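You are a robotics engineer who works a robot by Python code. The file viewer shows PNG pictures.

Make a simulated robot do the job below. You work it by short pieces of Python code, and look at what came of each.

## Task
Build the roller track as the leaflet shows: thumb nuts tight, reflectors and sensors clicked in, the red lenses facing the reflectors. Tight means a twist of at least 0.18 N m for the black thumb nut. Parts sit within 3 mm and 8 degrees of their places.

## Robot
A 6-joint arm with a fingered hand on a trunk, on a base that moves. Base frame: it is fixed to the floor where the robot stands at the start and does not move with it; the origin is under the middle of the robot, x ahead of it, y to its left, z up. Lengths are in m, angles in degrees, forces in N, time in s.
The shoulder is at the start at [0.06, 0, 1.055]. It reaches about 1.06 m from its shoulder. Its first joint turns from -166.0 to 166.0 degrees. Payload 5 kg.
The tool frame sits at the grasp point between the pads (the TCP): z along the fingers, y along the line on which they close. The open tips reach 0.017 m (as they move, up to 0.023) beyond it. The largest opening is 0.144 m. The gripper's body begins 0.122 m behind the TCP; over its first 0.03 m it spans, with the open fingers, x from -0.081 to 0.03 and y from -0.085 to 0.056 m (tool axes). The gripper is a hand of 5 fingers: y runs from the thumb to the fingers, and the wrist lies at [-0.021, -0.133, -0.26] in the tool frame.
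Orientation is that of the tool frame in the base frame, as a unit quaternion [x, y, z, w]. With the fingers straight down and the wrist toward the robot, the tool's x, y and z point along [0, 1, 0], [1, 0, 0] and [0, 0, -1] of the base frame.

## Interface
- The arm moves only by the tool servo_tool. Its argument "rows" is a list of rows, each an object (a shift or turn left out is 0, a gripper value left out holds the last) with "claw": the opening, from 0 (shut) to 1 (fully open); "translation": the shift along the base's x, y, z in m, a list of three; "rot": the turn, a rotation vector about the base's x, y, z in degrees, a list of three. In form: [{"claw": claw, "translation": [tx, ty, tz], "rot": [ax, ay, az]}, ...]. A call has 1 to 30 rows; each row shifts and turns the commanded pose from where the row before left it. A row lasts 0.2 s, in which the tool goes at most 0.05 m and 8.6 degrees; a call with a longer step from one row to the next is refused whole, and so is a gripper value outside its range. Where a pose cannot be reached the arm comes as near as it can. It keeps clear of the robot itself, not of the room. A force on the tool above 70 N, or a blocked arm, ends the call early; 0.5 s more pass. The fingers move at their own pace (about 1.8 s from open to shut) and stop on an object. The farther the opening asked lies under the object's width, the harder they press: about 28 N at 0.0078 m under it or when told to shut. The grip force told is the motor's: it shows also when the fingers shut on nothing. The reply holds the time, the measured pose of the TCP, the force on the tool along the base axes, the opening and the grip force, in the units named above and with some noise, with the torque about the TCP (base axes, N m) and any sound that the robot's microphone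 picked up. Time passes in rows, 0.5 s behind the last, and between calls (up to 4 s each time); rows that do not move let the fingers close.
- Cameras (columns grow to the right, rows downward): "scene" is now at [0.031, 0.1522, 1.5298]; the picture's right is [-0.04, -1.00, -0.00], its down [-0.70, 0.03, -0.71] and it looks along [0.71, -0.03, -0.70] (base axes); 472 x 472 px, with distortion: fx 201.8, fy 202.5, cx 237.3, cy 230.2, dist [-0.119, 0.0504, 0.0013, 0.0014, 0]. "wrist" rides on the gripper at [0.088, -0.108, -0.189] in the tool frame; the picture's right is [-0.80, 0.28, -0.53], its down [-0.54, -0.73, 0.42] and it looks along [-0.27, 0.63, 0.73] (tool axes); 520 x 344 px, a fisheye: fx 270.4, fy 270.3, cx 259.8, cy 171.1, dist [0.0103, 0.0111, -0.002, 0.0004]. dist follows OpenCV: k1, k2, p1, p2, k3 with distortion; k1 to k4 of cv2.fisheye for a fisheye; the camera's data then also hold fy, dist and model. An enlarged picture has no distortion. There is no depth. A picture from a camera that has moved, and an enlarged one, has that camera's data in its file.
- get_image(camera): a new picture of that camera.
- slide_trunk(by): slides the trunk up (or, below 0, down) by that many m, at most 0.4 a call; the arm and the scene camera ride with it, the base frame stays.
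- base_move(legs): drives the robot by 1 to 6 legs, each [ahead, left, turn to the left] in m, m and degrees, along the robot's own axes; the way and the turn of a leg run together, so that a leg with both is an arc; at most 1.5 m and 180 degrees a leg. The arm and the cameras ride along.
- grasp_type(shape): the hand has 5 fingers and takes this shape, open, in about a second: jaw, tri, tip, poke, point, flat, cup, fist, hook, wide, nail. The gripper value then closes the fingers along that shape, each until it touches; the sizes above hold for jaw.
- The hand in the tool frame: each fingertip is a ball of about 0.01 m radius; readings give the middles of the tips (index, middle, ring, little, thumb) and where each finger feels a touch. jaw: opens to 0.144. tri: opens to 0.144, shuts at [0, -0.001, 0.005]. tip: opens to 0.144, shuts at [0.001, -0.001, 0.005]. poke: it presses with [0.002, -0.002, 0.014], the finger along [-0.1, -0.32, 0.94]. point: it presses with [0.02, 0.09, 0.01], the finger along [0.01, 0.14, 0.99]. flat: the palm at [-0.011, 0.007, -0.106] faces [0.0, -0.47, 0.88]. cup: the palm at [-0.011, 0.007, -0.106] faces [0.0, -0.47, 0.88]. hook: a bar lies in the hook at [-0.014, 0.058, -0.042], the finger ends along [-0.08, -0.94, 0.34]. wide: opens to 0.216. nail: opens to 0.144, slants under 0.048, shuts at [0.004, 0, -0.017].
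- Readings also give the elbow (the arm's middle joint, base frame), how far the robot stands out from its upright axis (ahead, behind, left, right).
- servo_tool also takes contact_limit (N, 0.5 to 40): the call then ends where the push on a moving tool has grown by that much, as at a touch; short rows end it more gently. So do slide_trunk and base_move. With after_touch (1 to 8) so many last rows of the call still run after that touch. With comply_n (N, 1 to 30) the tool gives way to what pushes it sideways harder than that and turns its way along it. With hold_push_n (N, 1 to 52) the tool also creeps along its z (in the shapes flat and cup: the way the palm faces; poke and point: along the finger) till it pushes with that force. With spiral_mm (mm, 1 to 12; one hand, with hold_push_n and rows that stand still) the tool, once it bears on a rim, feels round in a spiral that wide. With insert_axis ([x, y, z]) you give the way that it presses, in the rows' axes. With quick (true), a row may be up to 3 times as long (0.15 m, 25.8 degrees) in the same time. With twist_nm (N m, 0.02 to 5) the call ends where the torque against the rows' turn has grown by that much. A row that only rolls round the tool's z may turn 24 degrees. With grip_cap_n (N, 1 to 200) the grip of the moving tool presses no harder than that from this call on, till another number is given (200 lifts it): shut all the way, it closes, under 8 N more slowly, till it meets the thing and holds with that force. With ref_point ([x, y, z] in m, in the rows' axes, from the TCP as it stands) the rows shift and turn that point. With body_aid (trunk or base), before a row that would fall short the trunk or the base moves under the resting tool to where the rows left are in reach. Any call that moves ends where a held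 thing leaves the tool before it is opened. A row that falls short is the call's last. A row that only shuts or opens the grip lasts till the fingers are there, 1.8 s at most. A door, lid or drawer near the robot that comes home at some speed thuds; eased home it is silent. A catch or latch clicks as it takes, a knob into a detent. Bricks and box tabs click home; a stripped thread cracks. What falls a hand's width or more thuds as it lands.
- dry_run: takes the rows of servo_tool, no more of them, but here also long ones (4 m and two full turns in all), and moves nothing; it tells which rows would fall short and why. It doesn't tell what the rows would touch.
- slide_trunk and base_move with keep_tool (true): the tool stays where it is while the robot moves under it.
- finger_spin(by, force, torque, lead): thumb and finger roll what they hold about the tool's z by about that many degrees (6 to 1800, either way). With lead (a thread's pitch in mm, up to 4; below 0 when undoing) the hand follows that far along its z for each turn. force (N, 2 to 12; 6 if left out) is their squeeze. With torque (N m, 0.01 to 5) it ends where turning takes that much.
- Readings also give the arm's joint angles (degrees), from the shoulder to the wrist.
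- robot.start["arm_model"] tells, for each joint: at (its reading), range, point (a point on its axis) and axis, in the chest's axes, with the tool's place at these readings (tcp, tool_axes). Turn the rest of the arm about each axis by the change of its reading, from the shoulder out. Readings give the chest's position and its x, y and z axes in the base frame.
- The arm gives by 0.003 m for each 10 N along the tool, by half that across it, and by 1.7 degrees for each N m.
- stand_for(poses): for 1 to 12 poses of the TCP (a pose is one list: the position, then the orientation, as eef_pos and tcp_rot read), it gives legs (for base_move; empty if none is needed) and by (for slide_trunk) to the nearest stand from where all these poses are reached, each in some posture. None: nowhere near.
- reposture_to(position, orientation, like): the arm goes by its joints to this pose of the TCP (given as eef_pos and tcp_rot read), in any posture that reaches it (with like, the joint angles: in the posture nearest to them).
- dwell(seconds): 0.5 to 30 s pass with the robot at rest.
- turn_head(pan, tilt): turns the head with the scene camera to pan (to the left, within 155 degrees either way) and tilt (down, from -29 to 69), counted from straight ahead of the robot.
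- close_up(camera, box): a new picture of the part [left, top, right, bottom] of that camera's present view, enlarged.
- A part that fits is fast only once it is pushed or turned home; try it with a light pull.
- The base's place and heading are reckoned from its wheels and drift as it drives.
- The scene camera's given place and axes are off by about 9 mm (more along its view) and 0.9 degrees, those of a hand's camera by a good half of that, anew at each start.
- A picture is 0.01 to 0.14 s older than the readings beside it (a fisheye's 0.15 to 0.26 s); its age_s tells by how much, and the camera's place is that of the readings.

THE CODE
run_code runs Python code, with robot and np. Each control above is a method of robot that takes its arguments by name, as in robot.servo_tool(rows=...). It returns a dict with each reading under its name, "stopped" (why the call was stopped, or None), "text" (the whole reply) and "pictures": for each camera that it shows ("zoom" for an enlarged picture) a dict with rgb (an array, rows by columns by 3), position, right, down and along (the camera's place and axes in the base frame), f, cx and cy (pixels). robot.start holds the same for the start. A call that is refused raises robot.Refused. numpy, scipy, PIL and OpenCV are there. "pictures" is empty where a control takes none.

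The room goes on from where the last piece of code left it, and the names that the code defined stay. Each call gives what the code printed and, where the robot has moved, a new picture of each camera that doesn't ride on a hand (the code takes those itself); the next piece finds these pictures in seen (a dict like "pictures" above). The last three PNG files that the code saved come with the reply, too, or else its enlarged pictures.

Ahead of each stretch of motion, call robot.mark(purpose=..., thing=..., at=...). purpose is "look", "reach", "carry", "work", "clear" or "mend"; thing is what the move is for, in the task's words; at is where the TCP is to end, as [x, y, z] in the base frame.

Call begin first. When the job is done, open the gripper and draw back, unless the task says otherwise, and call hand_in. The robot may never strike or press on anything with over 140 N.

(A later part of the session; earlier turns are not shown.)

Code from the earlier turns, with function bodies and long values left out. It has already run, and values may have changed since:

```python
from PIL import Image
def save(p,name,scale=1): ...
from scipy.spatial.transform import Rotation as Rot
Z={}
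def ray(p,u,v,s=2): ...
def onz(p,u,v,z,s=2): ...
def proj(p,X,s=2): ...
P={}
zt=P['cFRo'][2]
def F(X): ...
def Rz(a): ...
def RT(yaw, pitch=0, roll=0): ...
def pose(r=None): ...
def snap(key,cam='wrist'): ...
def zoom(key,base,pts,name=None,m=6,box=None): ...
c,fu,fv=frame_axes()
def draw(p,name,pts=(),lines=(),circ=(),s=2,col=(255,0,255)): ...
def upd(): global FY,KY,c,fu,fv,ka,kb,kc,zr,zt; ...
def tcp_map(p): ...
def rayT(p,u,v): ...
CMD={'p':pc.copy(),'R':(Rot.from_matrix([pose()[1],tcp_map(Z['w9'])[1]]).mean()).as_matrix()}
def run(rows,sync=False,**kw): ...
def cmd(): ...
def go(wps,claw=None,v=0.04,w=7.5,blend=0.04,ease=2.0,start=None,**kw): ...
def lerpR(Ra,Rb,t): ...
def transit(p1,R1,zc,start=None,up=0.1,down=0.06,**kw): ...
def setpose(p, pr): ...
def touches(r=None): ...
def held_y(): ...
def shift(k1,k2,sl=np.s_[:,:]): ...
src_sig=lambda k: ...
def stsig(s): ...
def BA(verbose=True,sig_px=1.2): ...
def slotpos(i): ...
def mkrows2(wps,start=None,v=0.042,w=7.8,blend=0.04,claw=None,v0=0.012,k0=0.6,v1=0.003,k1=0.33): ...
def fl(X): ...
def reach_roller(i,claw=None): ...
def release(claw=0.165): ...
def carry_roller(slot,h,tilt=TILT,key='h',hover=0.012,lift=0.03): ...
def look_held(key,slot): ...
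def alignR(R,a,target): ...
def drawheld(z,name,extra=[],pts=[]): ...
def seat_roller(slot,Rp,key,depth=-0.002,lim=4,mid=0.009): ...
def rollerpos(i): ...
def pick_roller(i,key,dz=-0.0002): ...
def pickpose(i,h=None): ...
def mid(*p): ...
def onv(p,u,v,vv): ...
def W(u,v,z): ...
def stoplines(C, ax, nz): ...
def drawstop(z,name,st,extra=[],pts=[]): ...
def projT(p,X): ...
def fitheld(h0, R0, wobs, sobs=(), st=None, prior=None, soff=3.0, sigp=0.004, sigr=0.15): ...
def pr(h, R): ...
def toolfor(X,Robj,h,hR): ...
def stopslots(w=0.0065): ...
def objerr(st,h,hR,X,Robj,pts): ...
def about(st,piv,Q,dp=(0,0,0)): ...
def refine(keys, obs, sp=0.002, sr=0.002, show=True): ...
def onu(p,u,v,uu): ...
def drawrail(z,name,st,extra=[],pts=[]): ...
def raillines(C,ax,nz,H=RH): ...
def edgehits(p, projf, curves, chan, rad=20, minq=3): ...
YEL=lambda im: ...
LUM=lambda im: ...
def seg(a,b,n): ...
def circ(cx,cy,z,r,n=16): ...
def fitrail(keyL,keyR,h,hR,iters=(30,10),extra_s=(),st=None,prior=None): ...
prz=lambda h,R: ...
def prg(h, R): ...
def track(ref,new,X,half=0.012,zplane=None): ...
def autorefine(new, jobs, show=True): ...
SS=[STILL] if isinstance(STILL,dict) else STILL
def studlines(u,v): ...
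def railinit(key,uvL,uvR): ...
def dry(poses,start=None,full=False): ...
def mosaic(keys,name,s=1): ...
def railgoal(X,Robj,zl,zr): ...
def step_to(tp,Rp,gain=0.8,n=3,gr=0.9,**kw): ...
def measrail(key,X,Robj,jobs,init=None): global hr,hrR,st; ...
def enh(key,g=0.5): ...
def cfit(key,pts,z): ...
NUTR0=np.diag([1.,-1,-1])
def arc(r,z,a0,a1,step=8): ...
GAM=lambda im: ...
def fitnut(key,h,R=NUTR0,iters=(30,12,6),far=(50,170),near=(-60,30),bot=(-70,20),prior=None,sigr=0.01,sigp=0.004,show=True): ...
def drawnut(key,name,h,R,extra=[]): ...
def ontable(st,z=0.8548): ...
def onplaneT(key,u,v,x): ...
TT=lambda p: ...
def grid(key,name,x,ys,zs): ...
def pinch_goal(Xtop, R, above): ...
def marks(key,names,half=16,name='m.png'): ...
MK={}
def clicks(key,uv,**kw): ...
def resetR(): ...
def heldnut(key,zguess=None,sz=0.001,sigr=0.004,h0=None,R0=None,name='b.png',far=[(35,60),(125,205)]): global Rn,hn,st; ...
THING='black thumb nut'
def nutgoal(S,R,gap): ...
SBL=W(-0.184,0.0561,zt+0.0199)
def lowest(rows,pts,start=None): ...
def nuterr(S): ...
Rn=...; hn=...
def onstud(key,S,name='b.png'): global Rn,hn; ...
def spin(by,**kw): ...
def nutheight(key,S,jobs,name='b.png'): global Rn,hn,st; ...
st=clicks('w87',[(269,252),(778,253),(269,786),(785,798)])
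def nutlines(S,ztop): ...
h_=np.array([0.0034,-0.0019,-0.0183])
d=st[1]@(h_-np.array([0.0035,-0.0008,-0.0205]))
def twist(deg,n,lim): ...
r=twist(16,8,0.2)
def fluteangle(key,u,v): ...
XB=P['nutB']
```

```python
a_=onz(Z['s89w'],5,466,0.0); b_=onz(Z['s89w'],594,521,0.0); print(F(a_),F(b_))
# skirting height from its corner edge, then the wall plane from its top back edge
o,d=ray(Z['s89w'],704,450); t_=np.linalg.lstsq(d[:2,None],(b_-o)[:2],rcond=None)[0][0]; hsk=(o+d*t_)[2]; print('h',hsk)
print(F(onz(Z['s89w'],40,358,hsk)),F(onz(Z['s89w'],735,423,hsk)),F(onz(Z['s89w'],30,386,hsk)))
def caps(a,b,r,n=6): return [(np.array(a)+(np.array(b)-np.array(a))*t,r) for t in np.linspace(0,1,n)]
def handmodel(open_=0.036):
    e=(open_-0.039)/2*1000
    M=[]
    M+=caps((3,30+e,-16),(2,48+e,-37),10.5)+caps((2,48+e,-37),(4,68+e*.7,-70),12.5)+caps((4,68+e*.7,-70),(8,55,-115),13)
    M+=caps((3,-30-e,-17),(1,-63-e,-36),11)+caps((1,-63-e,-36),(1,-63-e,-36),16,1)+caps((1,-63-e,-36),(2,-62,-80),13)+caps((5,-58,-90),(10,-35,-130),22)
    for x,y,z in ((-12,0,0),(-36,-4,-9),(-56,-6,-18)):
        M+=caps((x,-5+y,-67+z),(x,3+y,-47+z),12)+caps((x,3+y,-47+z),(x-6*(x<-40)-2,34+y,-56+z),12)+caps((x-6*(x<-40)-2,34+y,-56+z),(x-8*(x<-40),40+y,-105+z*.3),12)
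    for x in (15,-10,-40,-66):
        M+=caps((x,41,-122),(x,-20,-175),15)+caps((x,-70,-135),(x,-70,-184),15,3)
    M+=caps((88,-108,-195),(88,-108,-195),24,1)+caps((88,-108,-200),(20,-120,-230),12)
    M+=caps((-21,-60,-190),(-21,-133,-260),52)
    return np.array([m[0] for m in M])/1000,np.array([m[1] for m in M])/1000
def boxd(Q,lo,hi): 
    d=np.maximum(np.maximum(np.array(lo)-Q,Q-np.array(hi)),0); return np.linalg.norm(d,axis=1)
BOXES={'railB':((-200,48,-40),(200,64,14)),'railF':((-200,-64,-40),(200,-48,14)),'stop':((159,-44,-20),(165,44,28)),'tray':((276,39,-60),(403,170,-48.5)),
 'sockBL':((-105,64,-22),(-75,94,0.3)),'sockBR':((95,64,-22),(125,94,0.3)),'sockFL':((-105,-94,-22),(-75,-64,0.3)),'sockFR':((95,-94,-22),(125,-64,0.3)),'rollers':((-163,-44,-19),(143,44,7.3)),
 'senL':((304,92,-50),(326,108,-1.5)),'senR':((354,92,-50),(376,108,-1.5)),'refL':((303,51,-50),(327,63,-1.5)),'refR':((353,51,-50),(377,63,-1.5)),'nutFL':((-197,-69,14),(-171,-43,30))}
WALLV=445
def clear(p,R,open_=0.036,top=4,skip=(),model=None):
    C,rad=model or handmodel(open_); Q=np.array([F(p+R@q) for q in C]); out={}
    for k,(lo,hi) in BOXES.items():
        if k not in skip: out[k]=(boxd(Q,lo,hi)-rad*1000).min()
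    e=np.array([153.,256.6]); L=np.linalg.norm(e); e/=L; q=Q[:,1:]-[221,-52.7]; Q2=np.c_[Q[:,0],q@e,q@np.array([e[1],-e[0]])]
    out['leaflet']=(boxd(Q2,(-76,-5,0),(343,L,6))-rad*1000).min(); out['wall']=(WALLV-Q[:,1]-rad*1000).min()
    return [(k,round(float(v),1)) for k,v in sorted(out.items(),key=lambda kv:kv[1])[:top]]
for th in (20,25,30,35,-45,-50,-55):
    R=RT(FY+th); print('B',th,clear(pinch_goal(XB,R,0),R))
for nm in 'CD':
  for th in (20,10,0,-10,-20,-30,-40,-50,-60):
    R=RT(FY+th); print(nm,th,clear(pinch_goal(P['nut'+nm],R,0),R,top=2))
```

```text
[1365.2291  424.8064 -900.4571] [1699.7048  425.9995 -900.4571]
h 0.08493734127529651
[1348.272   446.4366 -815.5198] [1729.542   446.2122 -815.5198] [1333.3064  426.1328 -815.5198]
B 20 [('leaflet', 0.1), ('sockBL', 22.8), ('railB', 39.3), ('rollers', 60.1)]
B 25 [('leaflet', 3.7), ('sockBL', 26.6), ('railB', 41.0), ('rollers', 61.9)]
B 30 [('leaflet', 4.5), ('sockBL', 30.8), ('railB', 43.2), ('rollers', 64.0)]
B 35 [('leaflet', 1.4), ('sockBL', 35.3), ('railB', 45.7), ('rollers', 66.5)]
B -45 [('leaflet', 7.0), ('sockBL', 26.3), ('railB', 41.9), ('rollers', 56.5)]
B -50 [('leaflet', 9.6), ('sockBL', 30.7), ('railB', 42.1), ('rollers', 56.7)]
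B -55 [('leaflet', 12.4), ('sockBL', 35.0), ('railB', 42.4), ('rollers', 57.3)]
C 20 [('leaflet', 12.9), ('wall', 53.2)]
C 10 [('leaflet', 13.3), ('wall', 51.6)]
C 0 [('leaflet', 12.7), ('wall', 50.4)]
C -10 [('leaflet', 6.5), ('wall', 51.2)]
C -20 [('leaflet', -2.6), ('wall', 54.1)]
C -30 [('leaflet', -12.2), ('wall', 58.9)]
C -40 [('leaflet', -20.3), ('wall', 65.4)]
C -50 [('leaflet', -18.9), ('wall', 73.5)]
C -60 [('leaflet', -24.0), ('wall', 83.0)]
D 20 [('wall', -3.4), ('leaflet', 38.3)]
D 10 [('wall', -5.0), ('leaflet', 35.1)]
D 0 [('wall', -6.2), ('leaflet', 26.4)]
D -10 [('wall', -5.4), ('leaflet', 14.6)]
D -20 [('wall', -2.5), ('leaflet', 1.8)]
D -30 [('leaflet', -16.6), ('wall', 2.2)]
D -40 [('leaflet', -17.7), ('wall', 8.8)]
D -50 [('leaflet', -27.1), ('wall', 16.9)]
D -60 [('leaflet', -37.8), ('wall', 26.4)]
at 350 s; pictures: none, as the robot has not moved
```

```python
def pathclear(rows,open_=0.036,skip=(),start=None,first=0):
    p,R=start or cmd(); worst=(99,None,None)
    for i,row in enumerate(rows):
        p=p+np.array(row.get('translation',[0,0,0])); R=Rot.from_rotvec(np.radians(row.get('rot',[0,0,0]))).as_matrix()@R
        if i<first: continue
        k,v=clear(p,R,open_,1,skip)[0]
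        if v<worst[0]: worst=(v,k,i)
    return worst
robot.mark(purpose='clear',thing=THING,at=fl(CMD['p']+[0,0,0.03]))
r=run([{'claw':0.25},{'claw':0.25}])
RBn=RT(FY-48); g=pinch_goal(XB,RBn,0.024); p0,R0=cmd()
wps=[(p0+[0,0,0.052],R0),(W(-0.078,0.15,0.955),RT(FY-42)),(g+[0,0,0.04],RBn),(g,RBn)]
rows=mkrows2(wps,blend=[0.03,0.04,0.02],v0=0.012,v1=0.004,k1=0.4); print(len(rows),pathclear(rows,first=2))
t=robot.dry_run(rows=rows)['text']; print(t)
def hovernut(key,X):
    global st,hn,Rn
    snap(key); st=tcp_map(Z[key]); uv=proj(Z[key],X,1); zoom(key+'N',key,None,box=[int(uv[0]-27),int(uv[1]-25),int(uv[0]+23),int(uv[1]+25)])
    hn,Rn=fitnut(key+'N',st[1].T@(X-st[0]),NUTR0,prior=ontable(st,0.8547),sigr=0.004,far=(50,190),near=(-40,30),bot=(-50,20),iters=(50,20,6))
    drawnut(key+'N','b.png',hn,Rn); save(Z[key],'a.png',2); print('nut at',F(st[0]+st[1]@hn))
if 'every row is in reach' in t and pathclear(rows,first=2)[0]>5:
    robot.mark(purpose='reach',thing=THING,at=fl(pinch_goal(XB,RBn,0)))
    r=run(rows+SS); hovernut('w90',XB)
```

```text
t 351.5 p [0.567  0.3378 0.9091] yaw 29.6 err [-0.2 -0.1  0.6] [ 0.   -0.   -0.41] F [0.7, -0.1, 0.5] T [0.0, 0.01, -0.02] w 0.037 g 0.0 ['mean force: [0.37, 0.4, 0.09]']
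18 (20.8, 'leaflet', 17)
every row is in reach
fingertips at the last pose, as now bent (base frame): [[0.799, 0.171, 0.874], [0.768, 0.191, 0.925], [0.746, 0.182, 0.937], [0.731, 0.173, 0.947], [0.765, 0.219, 0.876]]
t 355.5 p [0.7825 0.1914 0.8573] yaw -55.8 err [ 1.4 -1.8 -0.3] [-0.11 -0.03 -0.12] F [-0.7, 0.3, 1.3] T [-0.01, -0.02, 0.01] w 0.0366 g 0.0 []
nut n 28 in 26 rms 1.01 h [ 2.3 -1.7  3.8] tilt [-0.  -0.5  0. ] sd [0.09 0.13 0.2 ] [0.2 0.3]
nut at [-69.7661 177.4222 -45.7344]
at 356 s; pictures: scene, b.png, a.png
```

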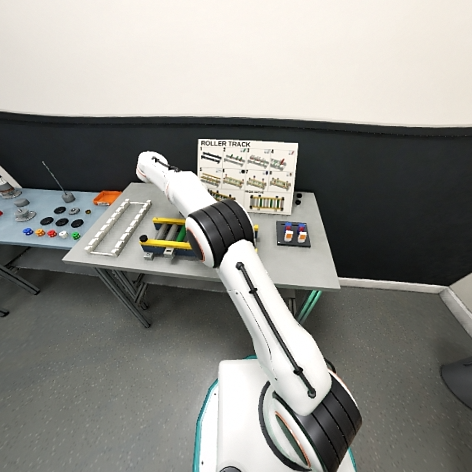

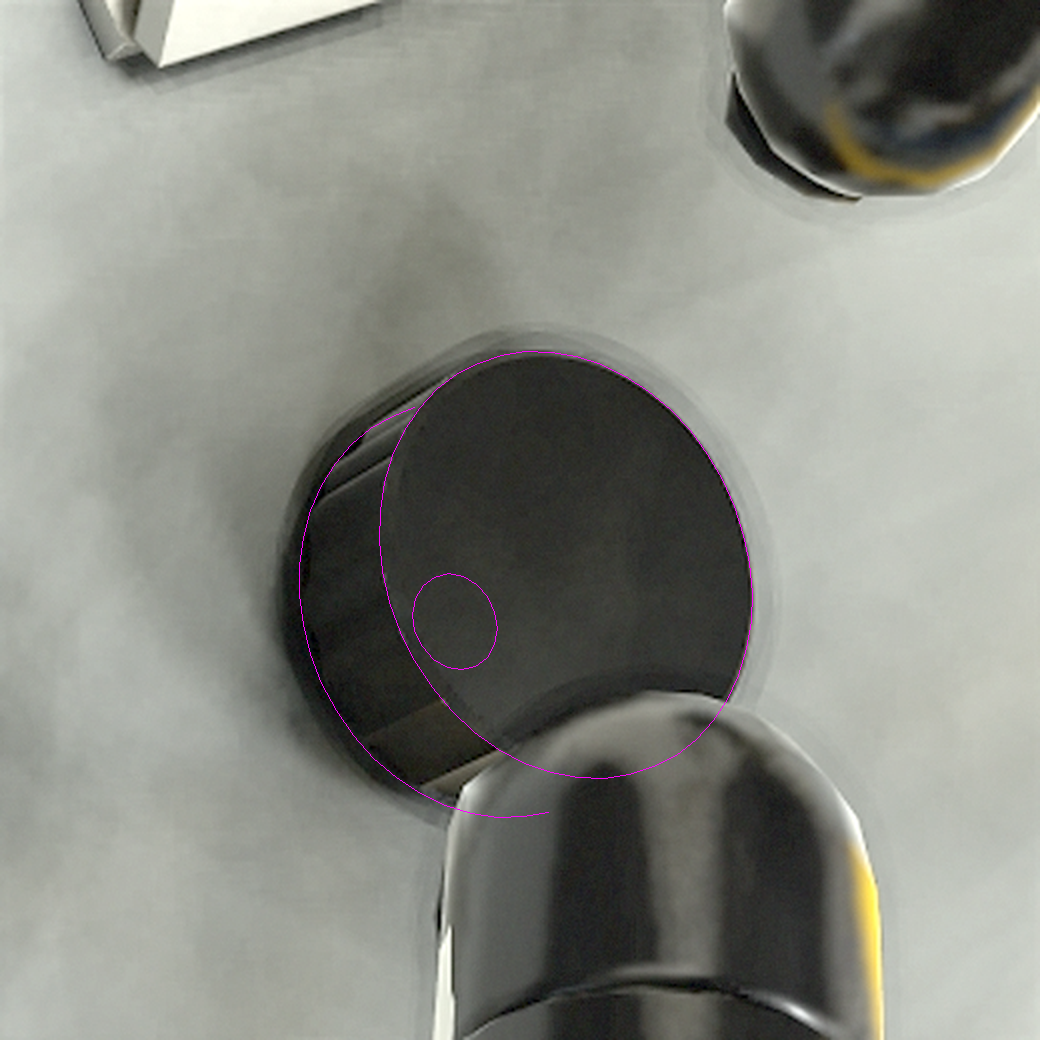

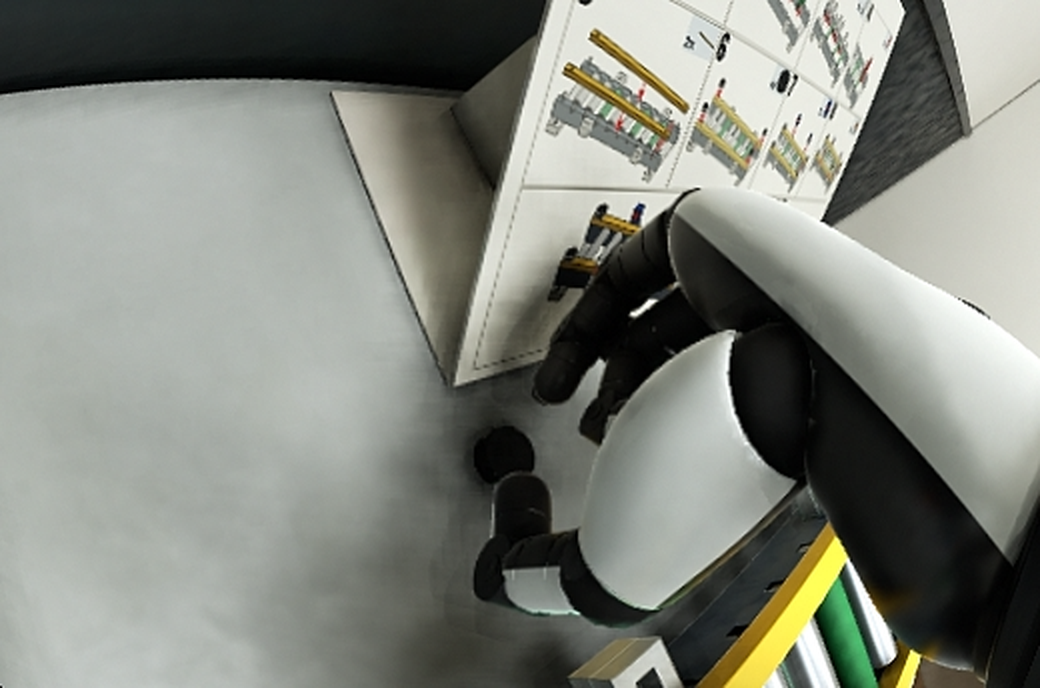

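```python
def picknut(key,lift=True,gain=0.8):
    d=st[1]@(hn-np.array([0.0036,-0.0006,-0.0195])); print('down',np.round(d*1000,1))
    p0,R0=cmd(); tgt=p0+np.r_[d[:2]*gain,d[2]]
    n=int(np.ceil((-d[2]-0.003)/0.005))
    w=np.diff(np.r_[0,np.minimum(1,np.arange(1,n+1)/max(1,n-1))])
    rows=[{'translation':fl(np.r_[d[:2]*gain*w[i],(d[2]+0.003)/n])} for i in range(n)]+[{'translation':[0,0,-0.0012]}]*4
    r=run(rows,contact_limit=2)
    heldnut(key)
    return r
r=picknut('w91')
```

```text
down [ -1.6   0.1 -23.3]
t 358.0 p [0.7781 0.1928 0.8343] yaw -55.8 err [-1.2 -0.5 -0.2] [-0.19 -0.18 -0.12] F [0.1, 1.2, 0.5] T [-0.01, -0.02, 0.02] w 0.0365 g 0.1 ['touch: [[0.0082, 0.0235, -0.0055], -, -, -, -]', "stopped in row 9: the force on the tool changed by as much as was asked; the commanded pose now lies on the row's line, as far along as the tool got"]
nut n 16 in 16 rms 0.54 h [  3.3   0.8 -20.5] tilt [-0.  -0.1  0. ] sd [0.23 0.37 0.48] [0.2 0.2]
at 358 s; pictures: scene, b.png
```

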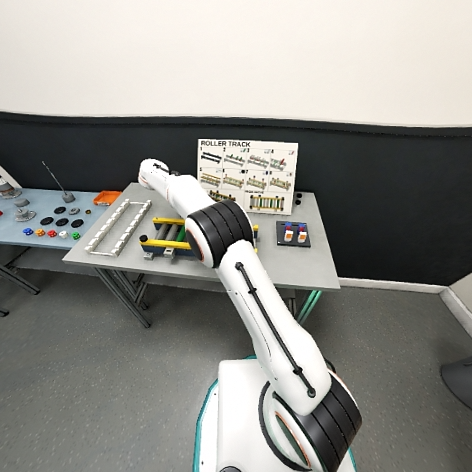

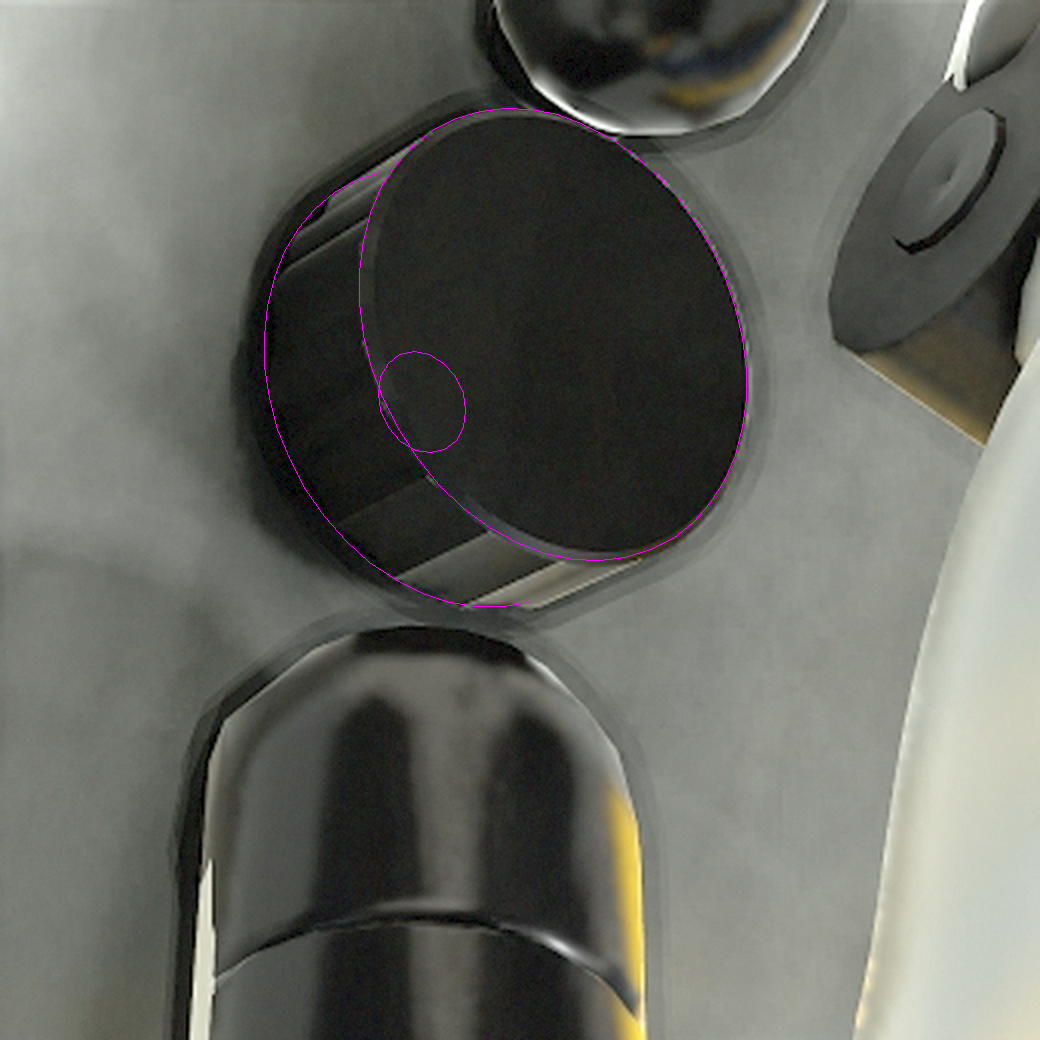

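```python
r=run([{'claw':0.0},{'claw':0.0}],grip_cap_n=5.5); print(r['fingertips'])
tc=touches() if 'touches' in globals() else None; print(tc)
ok=tc is not None and r['grip_width']>0.015
if ok:
    robot.mark(purpose='carry',thing=THING,at=fl(SBL+[0,0,-0.005]))
    r=run([{'translation':[0,0,0.006]},{'translation':[0,0,0.008]},{'translation':[0,0,0.008]}]+SS); print(r['fingertips'])
heldnut('w92',zguess=-0.0203,sz=0.0004,sigr=0.05,h0=np.array([0.0035,-0.0005,-0.0203]))
```

```text
t 359.7 p [0.778  0.1927 0.8343] yaw -55.8 err [-1.3 -0.6 -0.2] [-0.11 -0.03 -0.12] F [-0.6, 0.4, 1.6] T [-0.02, 0.01, 0.0] w 0.0206 g 5.5 ['mean force: [0.03, -0.14, 1.14]', 'touch: [[0.0046, 0.0124, -0.0151], -, -, -, [0.0053, -0.0143, -0.0179]]']
[[0.0034, 0.0189, -0.0159], [-0.0116, -0.006, -0.0766], [-0.0358, -0.0084, -0.0876], [-0.0511, -0.0088, -0.0959], [0.0027, -0.0234, -0.0181]]
[[0.0046, 0.0124, -0.0151], None, None, None, [0.0053, -0.0143, -0.0179]]
t 360.8 p [0.7788 0.197  0.8544] yaw -55.8 err [-0.5  3.7 -2.1] [-0.11 -0.03 -0.12] F [-0.5, -0.2, 0.1] T [-0.01, -0.01, 0.04] w 0.0203 g 5.2 ['touch: [[0.0043, 0.012, -0.0158], -, -, -, [0.0049, -0.0142, -0.0176]]']
[[0.0034, 0.0189, -0.0159], [-0.0118, -0.0042, -0.0824], [-0.0346, -0.007, -0.0921], [-0.0522, -0.0082, -0.0987], [0.0037, -0.0228, -0.018]]
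nut n 24 in 23 rms 1.06 h [  3.9  -1.7 -20.5] tilt [-2.7  2.1  0. ] sd [0.14 0.22 0.31] [0.7 0.5]
at 361 s; pictures: scene, b.png
```

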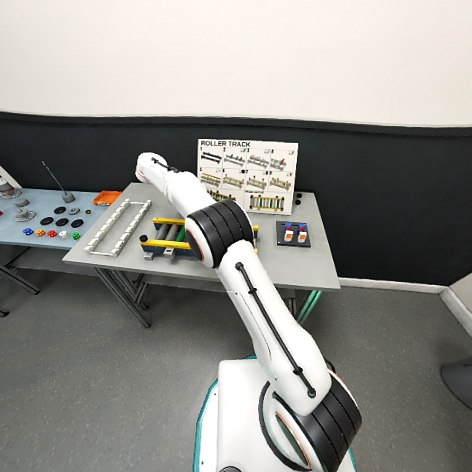

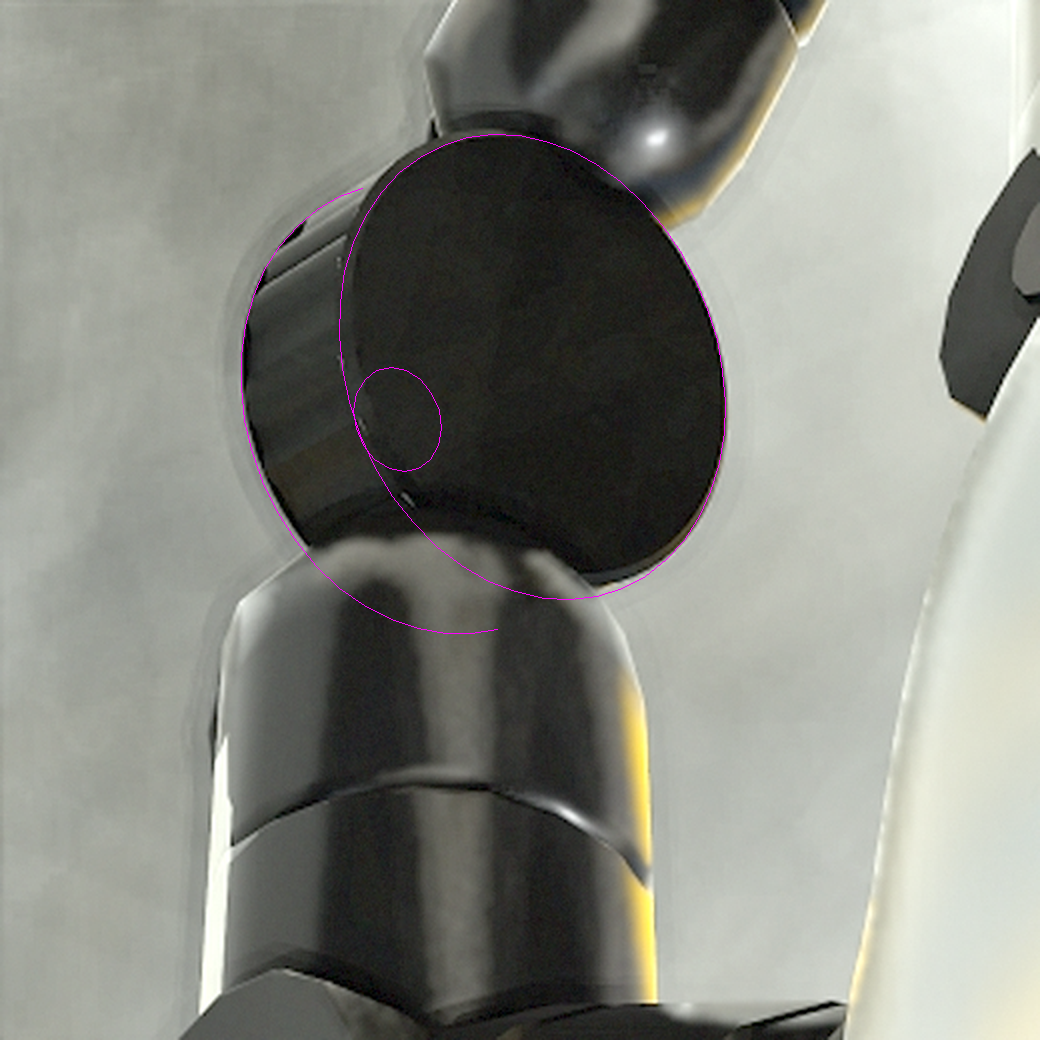

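```python
hn=np.array([0.0039,-0.0011,-0.0203]); Rn=NUTR0.copy(); NT=14.4
R1=RT(FY-5); g=nutgoal(SBL,R1,0.004); p0,R0=cmd()
wps=[(np.r_[p0[:2]-0.01*fv[:2],0.95],RT(FY-45)),(np.r_[g[:2],0.955],R1),(g,R1)]
rows=mkrows2(wps,blend=[0.045,0.03],v=0.036,v0=0.01,k0=0.5,v1=0.003,k1=0.35); print(len(rows),pathclear(rows,0.022))
print(np.round(lowest(rows,[[0.004,0,-0.0055]])[:,0]).tolist())
t=robot.dry_run(rows=rows)['text']; print(t)
if 'every row is in reach' in t:
    r=run(rows+SS); print(r['fingertips'])
    heldnut('w93',zguess=-0.0203,sz=0.0002,sigr=0.02,h0=hn,R0=Rn,far=[(35,55),(140,205)]); save(Z['w93'],'a.png',2)
    marks('w93',['cBLi','cBLo','sockBL','kBRo'])
```

```text
14 (13.3, 'railB', 13)
[[-70.0, 177.0, -26.0], [-70.0, 175.0, -6.0], [-71.0, 171.0, 25.0], [-86.0, 154.0, 51.0], [-107.0, 133.0, 57.0], [-128.0, 112.0, 58.0], [-149.0, 92.0, 59.0], [-165.0, 76.0, 59.0], [-177.0, 65.0, 57.0], [-183.0, 58.0, 48.0], [-184.0, 57.0, 38.0], [-184.0, 57.0, 32.0], [-184.0, 57.0, 27.0], [-184.0, 57.0, 23.0]]
every row is in reach
fingertips at the last pose, as now bent (base frame): [[0.696, 0.321, 0.934], [0.67, 0.31, 1.0], [0.662, 0.288, 1.01], [0.657, 0.272, 1.017], [0.655, 0.329, 0.936]]
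t 364.2 p [0.6776 0.3204 0.9189] yaw -12.8 err [ 1.1 -0.5  0.4] [ 0.07 -0.09 -0.13] F [0.5, 0.9, -0.2] T [0.02, -0.04, 0.0] w 0.0203 g 5.6 ['touch: [[0.0036, 0.0123, -0.0162], -, -, -, [0.0052, -0.0139, -0.0178]]']
[[0.0034, 0.0189, -0.0159], [-0.0118, -0.0042, -0.0824], [-0.0346, -0.007, -0.0921], [-0.0522, -0.0082, -0.0987], [0.0037, -0.0228, -0.018]]
nut n 24 in 22 rms 0.8 h [  4.2  -1.  -20.4] tilt [ 1.  -0.6  0. ] sd [0.09 0.15 0.2 ] [0.8 0.3]
0 cBLi [264.1 263.9]
1 cBLo [266.4 260.1]
2 sockBL [259.3 259.1]
3 kBRo [272.1 271.7]
at 364 s; pictures: scene, b.png, a.png, m.png
```

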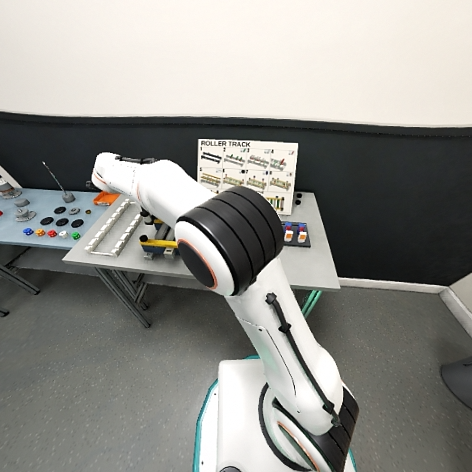

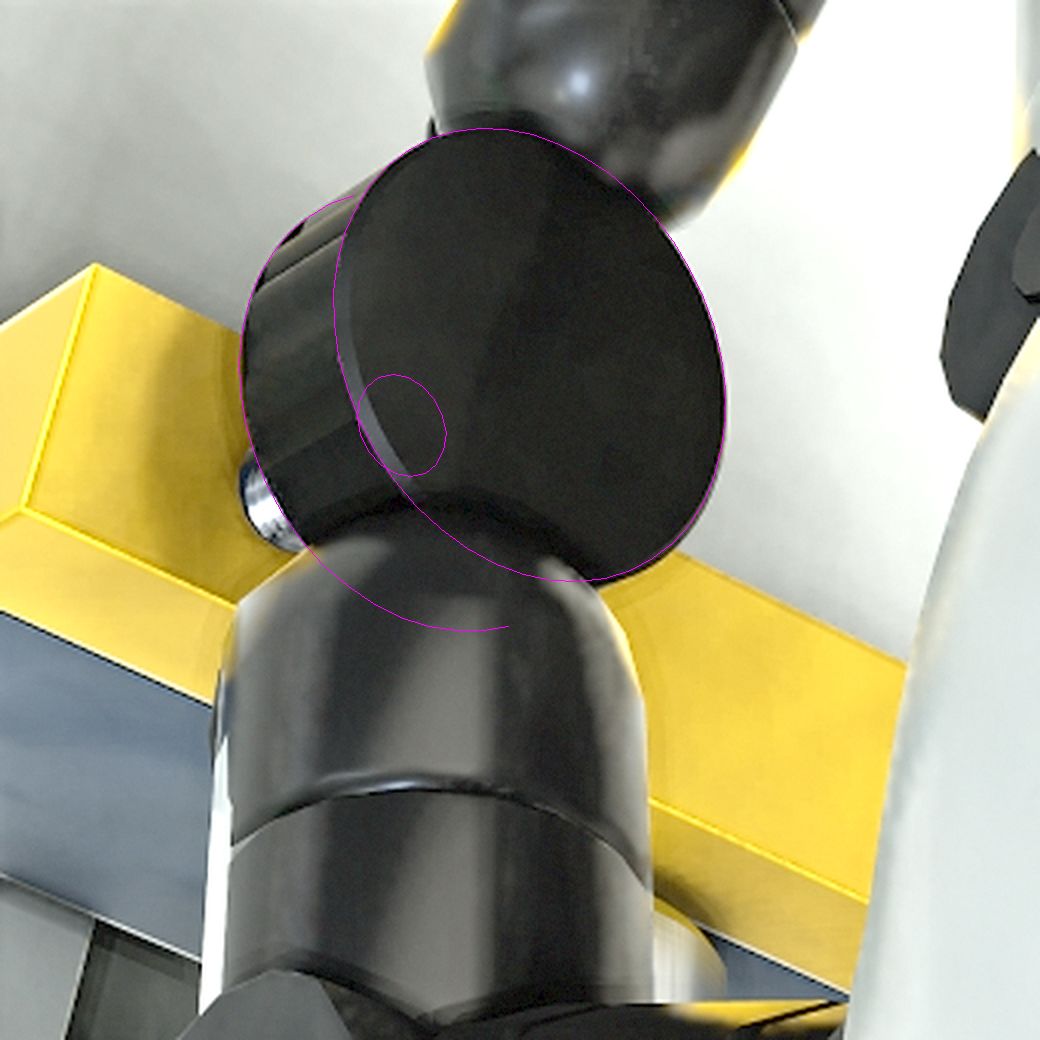

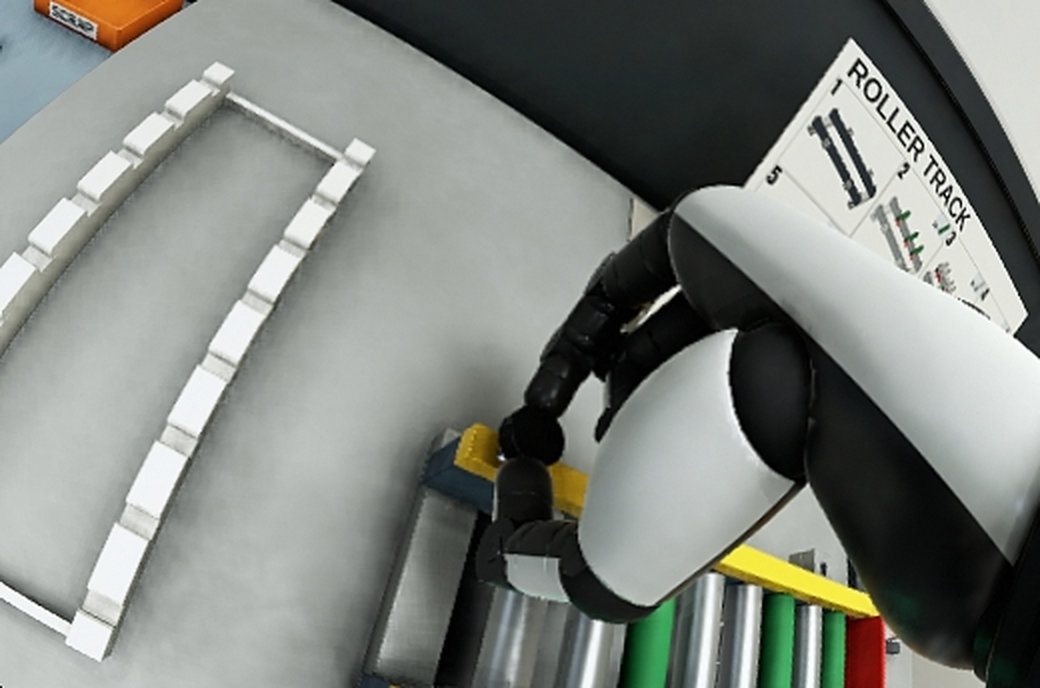

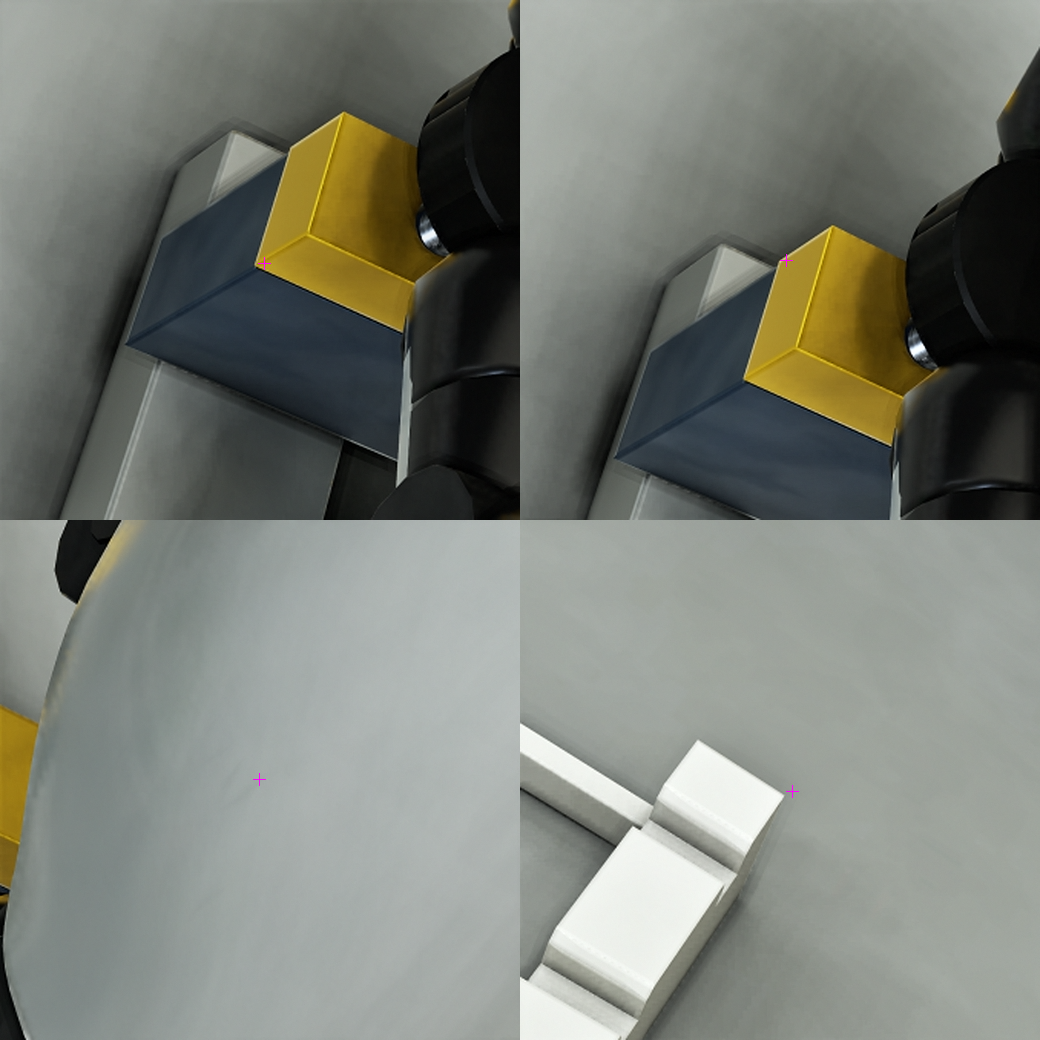

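```python
o93=[(MK['w93'][0][0],'cBLi',2*255+.5,2*266+.5),(MK['w93'][3][0],'kBRo',2*(784-520)+.5,2*(796-520)+.5)]
zoom('w93a','w93',None,box=[30,305,66,341]); zoom('w93b','w93',None,box=[385,268,421,304])
a=draw(Z['w93a'],'m.png',pts=['kFRo','kFRi'],s=1); b=draw(Z['w93b'],'m.png',pts=['sockBR'],s=1); Image.fromarray(np.hstack([np.asarray(a),np.asarray(b)])).save('m.png')
```

```text
at 364 s; pictures: m.png
```

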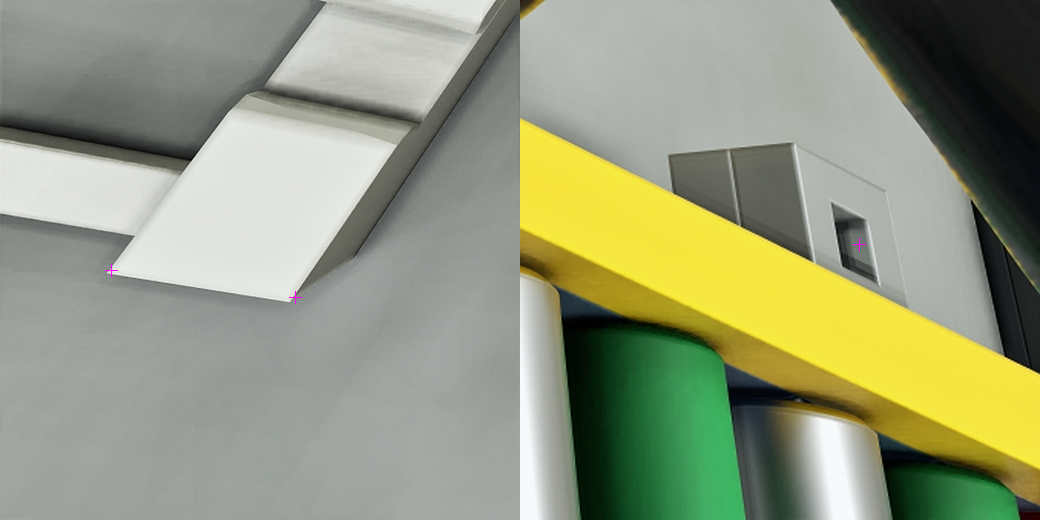

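```python
o93+=[('w93a','kFRo',2*290+.5,2*302+.5),('w93b','sockBR',2*(855-520)+.5,2*244+.5),(MK['w93'][1][0],'cBLo',2*(776-520)+.5,2*265+.5)]
refine('w93',o93); st=tcp_map(Z['w93']); e=nuterr(SBL); print((st[0]-cmd()[0])*1000)
def studcirc(S): return [np.array([np.r_[S[:2],zt+z/1000]+0.003*(np.cos(t)*fu+np.sin(t)*fv) for t in np.linspace(0,2*np.pi,30)]) for z in (14,19.9)]
drawnut('w93N','b.png',hn,Rn,extra=studcirc(SBL))
```

```text
adj [ 0.1  -0.03 -0.07] [ 0.4 -1.   1.2] res [-1.1  2.9  0.1  0.2 -0.4 -0.4 -0.3 -0.3  1.8 -2.6]
hub bottom - stud tip [0.7  1.38 5.3 ] axis tilt u,v [-0.3  0.9]
[ 1.4168 -1.0644  1.2024]
at 364 s; pictures: b.png
```

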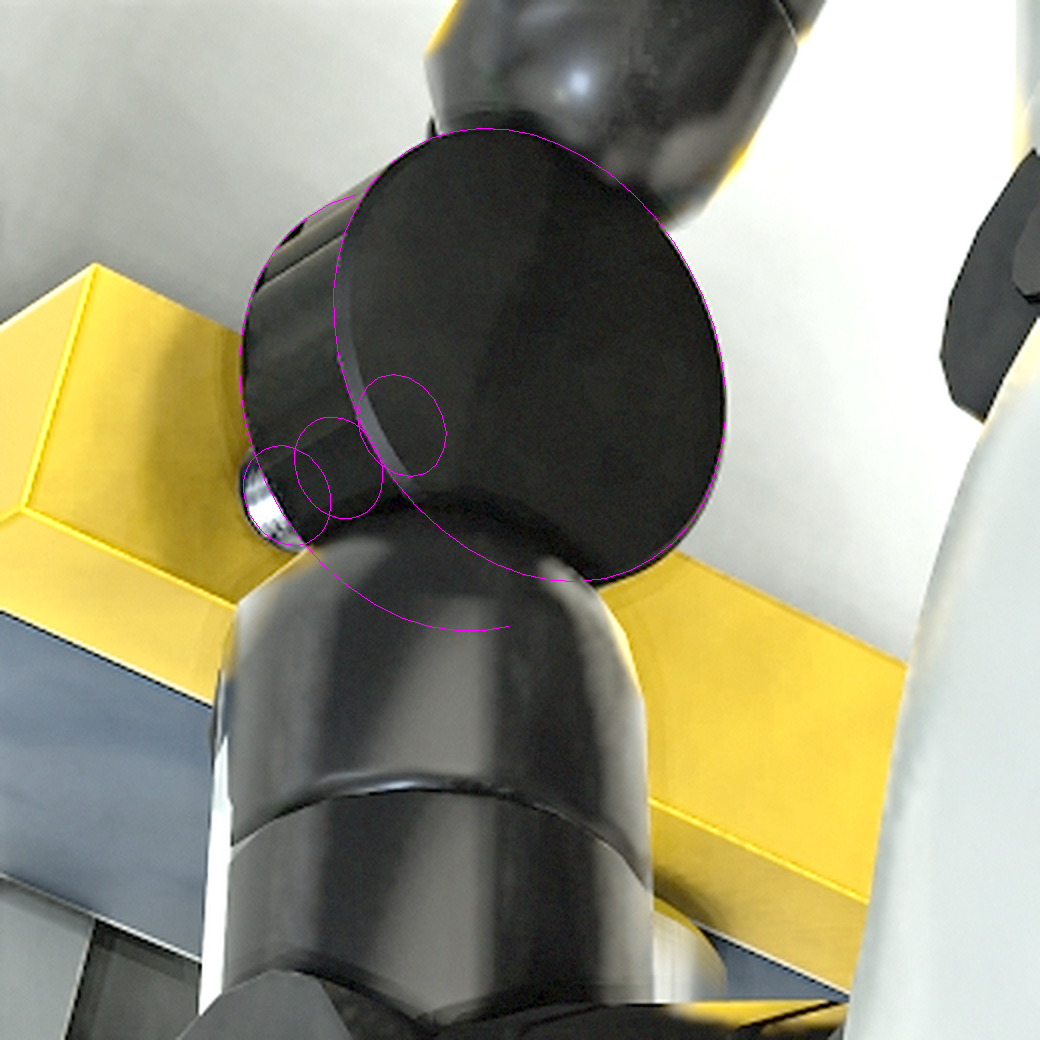

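```python
def setnut(e,gain=0.75):
    d=-(e[0]*fu+e[1]*fv)/1000*gain; dz=max(e[2]-1.5,1.0)/1000
    rows=[{'translation':fl(d*0.6+[0,0,-dz*0.5])},{'translation':fl(d*0.4+[0,0,-dz*0.5])}]+[{'translation':[0,0,-0.0009]}]*5
    return run(rows+SS,contact_limit=2)
r=setnut(e)
JBL=[(MK['w93'][0][0],'cBLi',0.005),(MK['w93'][3][0],'kBRo',0.008),('w93a','kFRo',0.005)]
heldnut('w94',zguess=-0.0203,sz=0.0002,sigr=0.02,h0=hn,R0=Rn,far=[(35,55),(140,205)],name=None)
st=autorefine('w94',JBL); e=nuterr(SBL); drawnut('w94N','b.png',hn,Rn,extra=studcirc(SBL))
```

```text
t 365.5 p [0.6751 0.3208 0.9136] yaw -12.8 err [-0.5 -0.7 -1. ] [ 0.07 -0.09 -0.13] F [0.4, -1.0, 0.8] T [0.0, 0.01, -0.02] w 0.0201 g 5.6 ['touch: [[0.0035, 0.0127, -0.0159], -, -, -, [0.0044, -0.0139, -0.0179]]', "stopped in row 4: the force on the tool changed by as much as was asked; the commanded pose now lies on the row's line, as far along as the tool got"]
nut n 20 in 19 rms 0.53 h [  3.7  -1.  -20.2] tilt [-0.4 -0.9  0. ] sd [0.09 0.14 0.19] [0.7 0.3]
adj [ 0.01 -0.02  0.05] [1.3 0.6 0.8] res [ 0.3  0.1 -0.4 -0.1 -0.  -0.2]
hub bottom - stud tip [ 0.38  0.13 -0.1 ] axis tilt u,v [-0.8 -0.5]
at 365 s; pictures: scene, b.png
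```

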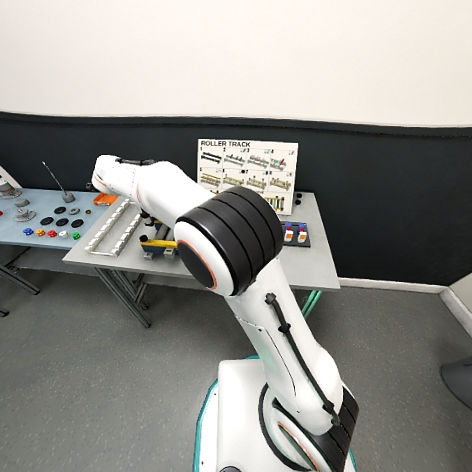

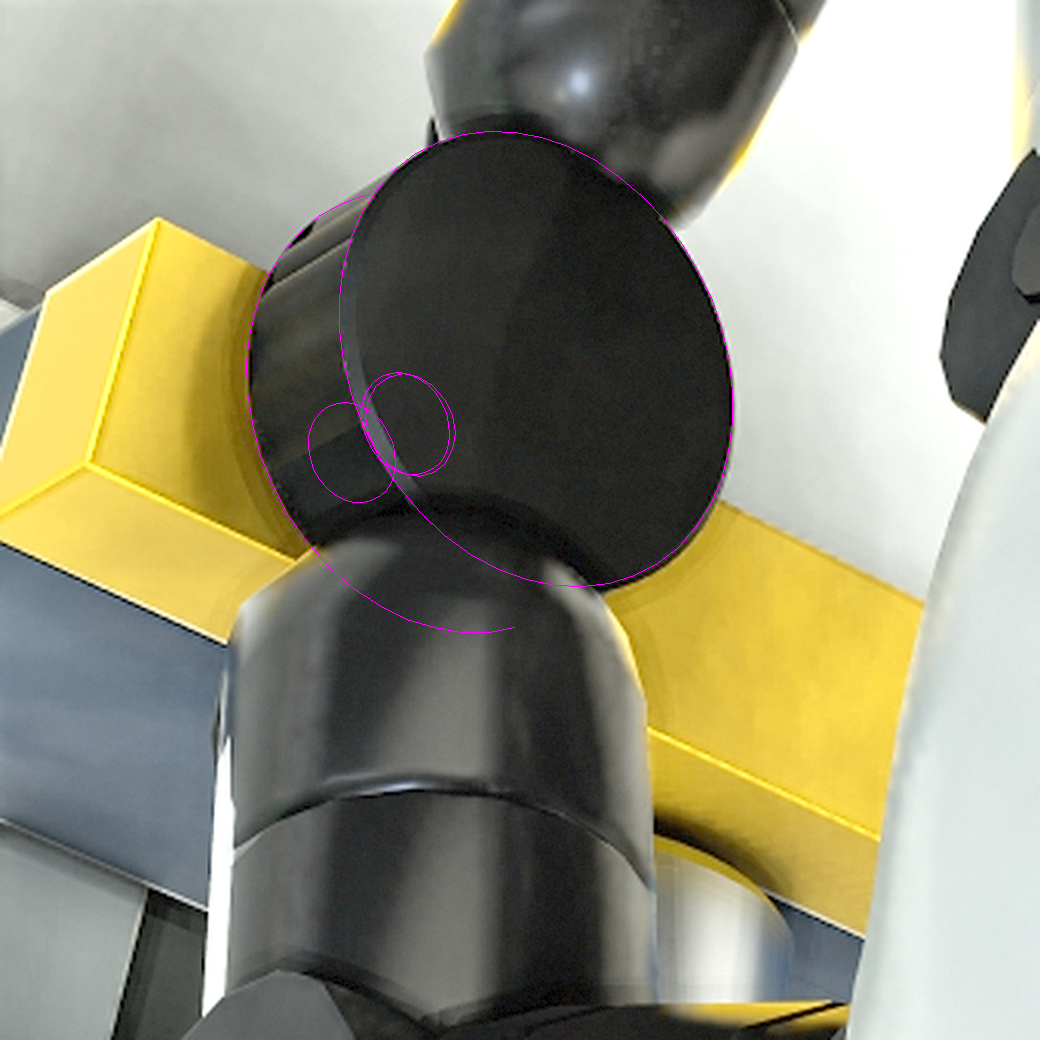

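```python
def screw(key,S,jobs):
    robot.mark(purpose='work',thing=THING,at=fl(CMD['p']+[0,0,-0.005]))
    z0=F(st[0]+st[1]@hn)[2]
    run([{'translation':[0,0,-0.0005]}])
    r=spin(360,force=6,torque=0.26,lead=1.0)
    z1=nutheight(key+'a',S,jobs,name='a.png'); print('sank',z0-z1)
    if not (0.6<z0-z1<2.5) or np.abs(np.degrees(Rot.from_matrix(Rn@NUTR0.T).as_rotvec())).max()>3: print('CHECK'); return r
    for i in range(3):
        r=spin(1800,force=6,torque=0.26,lead=1.0)
        z=nutheight(key+'bcd'[i],S,jobs,name='b.png')
        if r['stopped']: break
    return r
r=screw('w95',SBL,JBL)
```

```text
t 365.7 p [0.6751 0.3208 0.9136] yaw -12.8 err [-0.5 -0.7 -0.5] [ 0.07 -0.09 -0.13] F [0.8, -1.4, -1.3] T [0.03, -0.01, 0.03] w 0.0201 g 6.2 ['touch: [[0.0032, 0.0121, -0.0165], -, -, -, [0.0052, -0.0137, -0.0187]]']
['t: 388.1', 'eef_pos: [0.6744, 0.3213, 0.9125]', 'tcp_rot: [0.782, 0.624, 0.0, 0.0]', 'contact_force: [-0.4, -0.4, -0.4]', 'torque: [0.03, -0.02, 0.0]', 'grip_width: 0.0255', 'grasp_force: 0.1', 'fingers rolled: 359.0', 'strokes: 11']
lost cBLi None
nut n 25 in 24 rms 0.78 h [  3.6  -0.8 -20. ] tilt [ 0.1 -0.6  0. ] sd [0.05 0.09 0.11] [0.4 0.3]
nut top [-183.93   55.74   32.86]
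sank 1.3413455845304725
['t: 482.8', 'eef_pos: [0.6796, 0.3206, 0.911]', 'tcp_rot: [0.523, 0.853, 0.001, 0.003]', 'contact_force: [0.0, -0.5, 0.7]', 'torque: [0.01, 0.02, 0.0]', 'grip_width: 0.042', 'grasp_force: 0.0', 'fingers rolled: 957.0', 'strokes: 28', 'stopped: the twist at the wrist rose to the torque asked for']
lost cBLi (array([526.6789, 522.4806]), np.float32(0.5901912))
nut n 26 in 24 rms 0.91 h [  5.   -0.5 -18.2] tilt [ 0.2 -0.8  0. ] sd [0.05 0.05 0.09] [0.5 0.3]
nut top [-183.76   56.12   28.5 ]
at 483 s; pictures: scene, a.png, b.png
```

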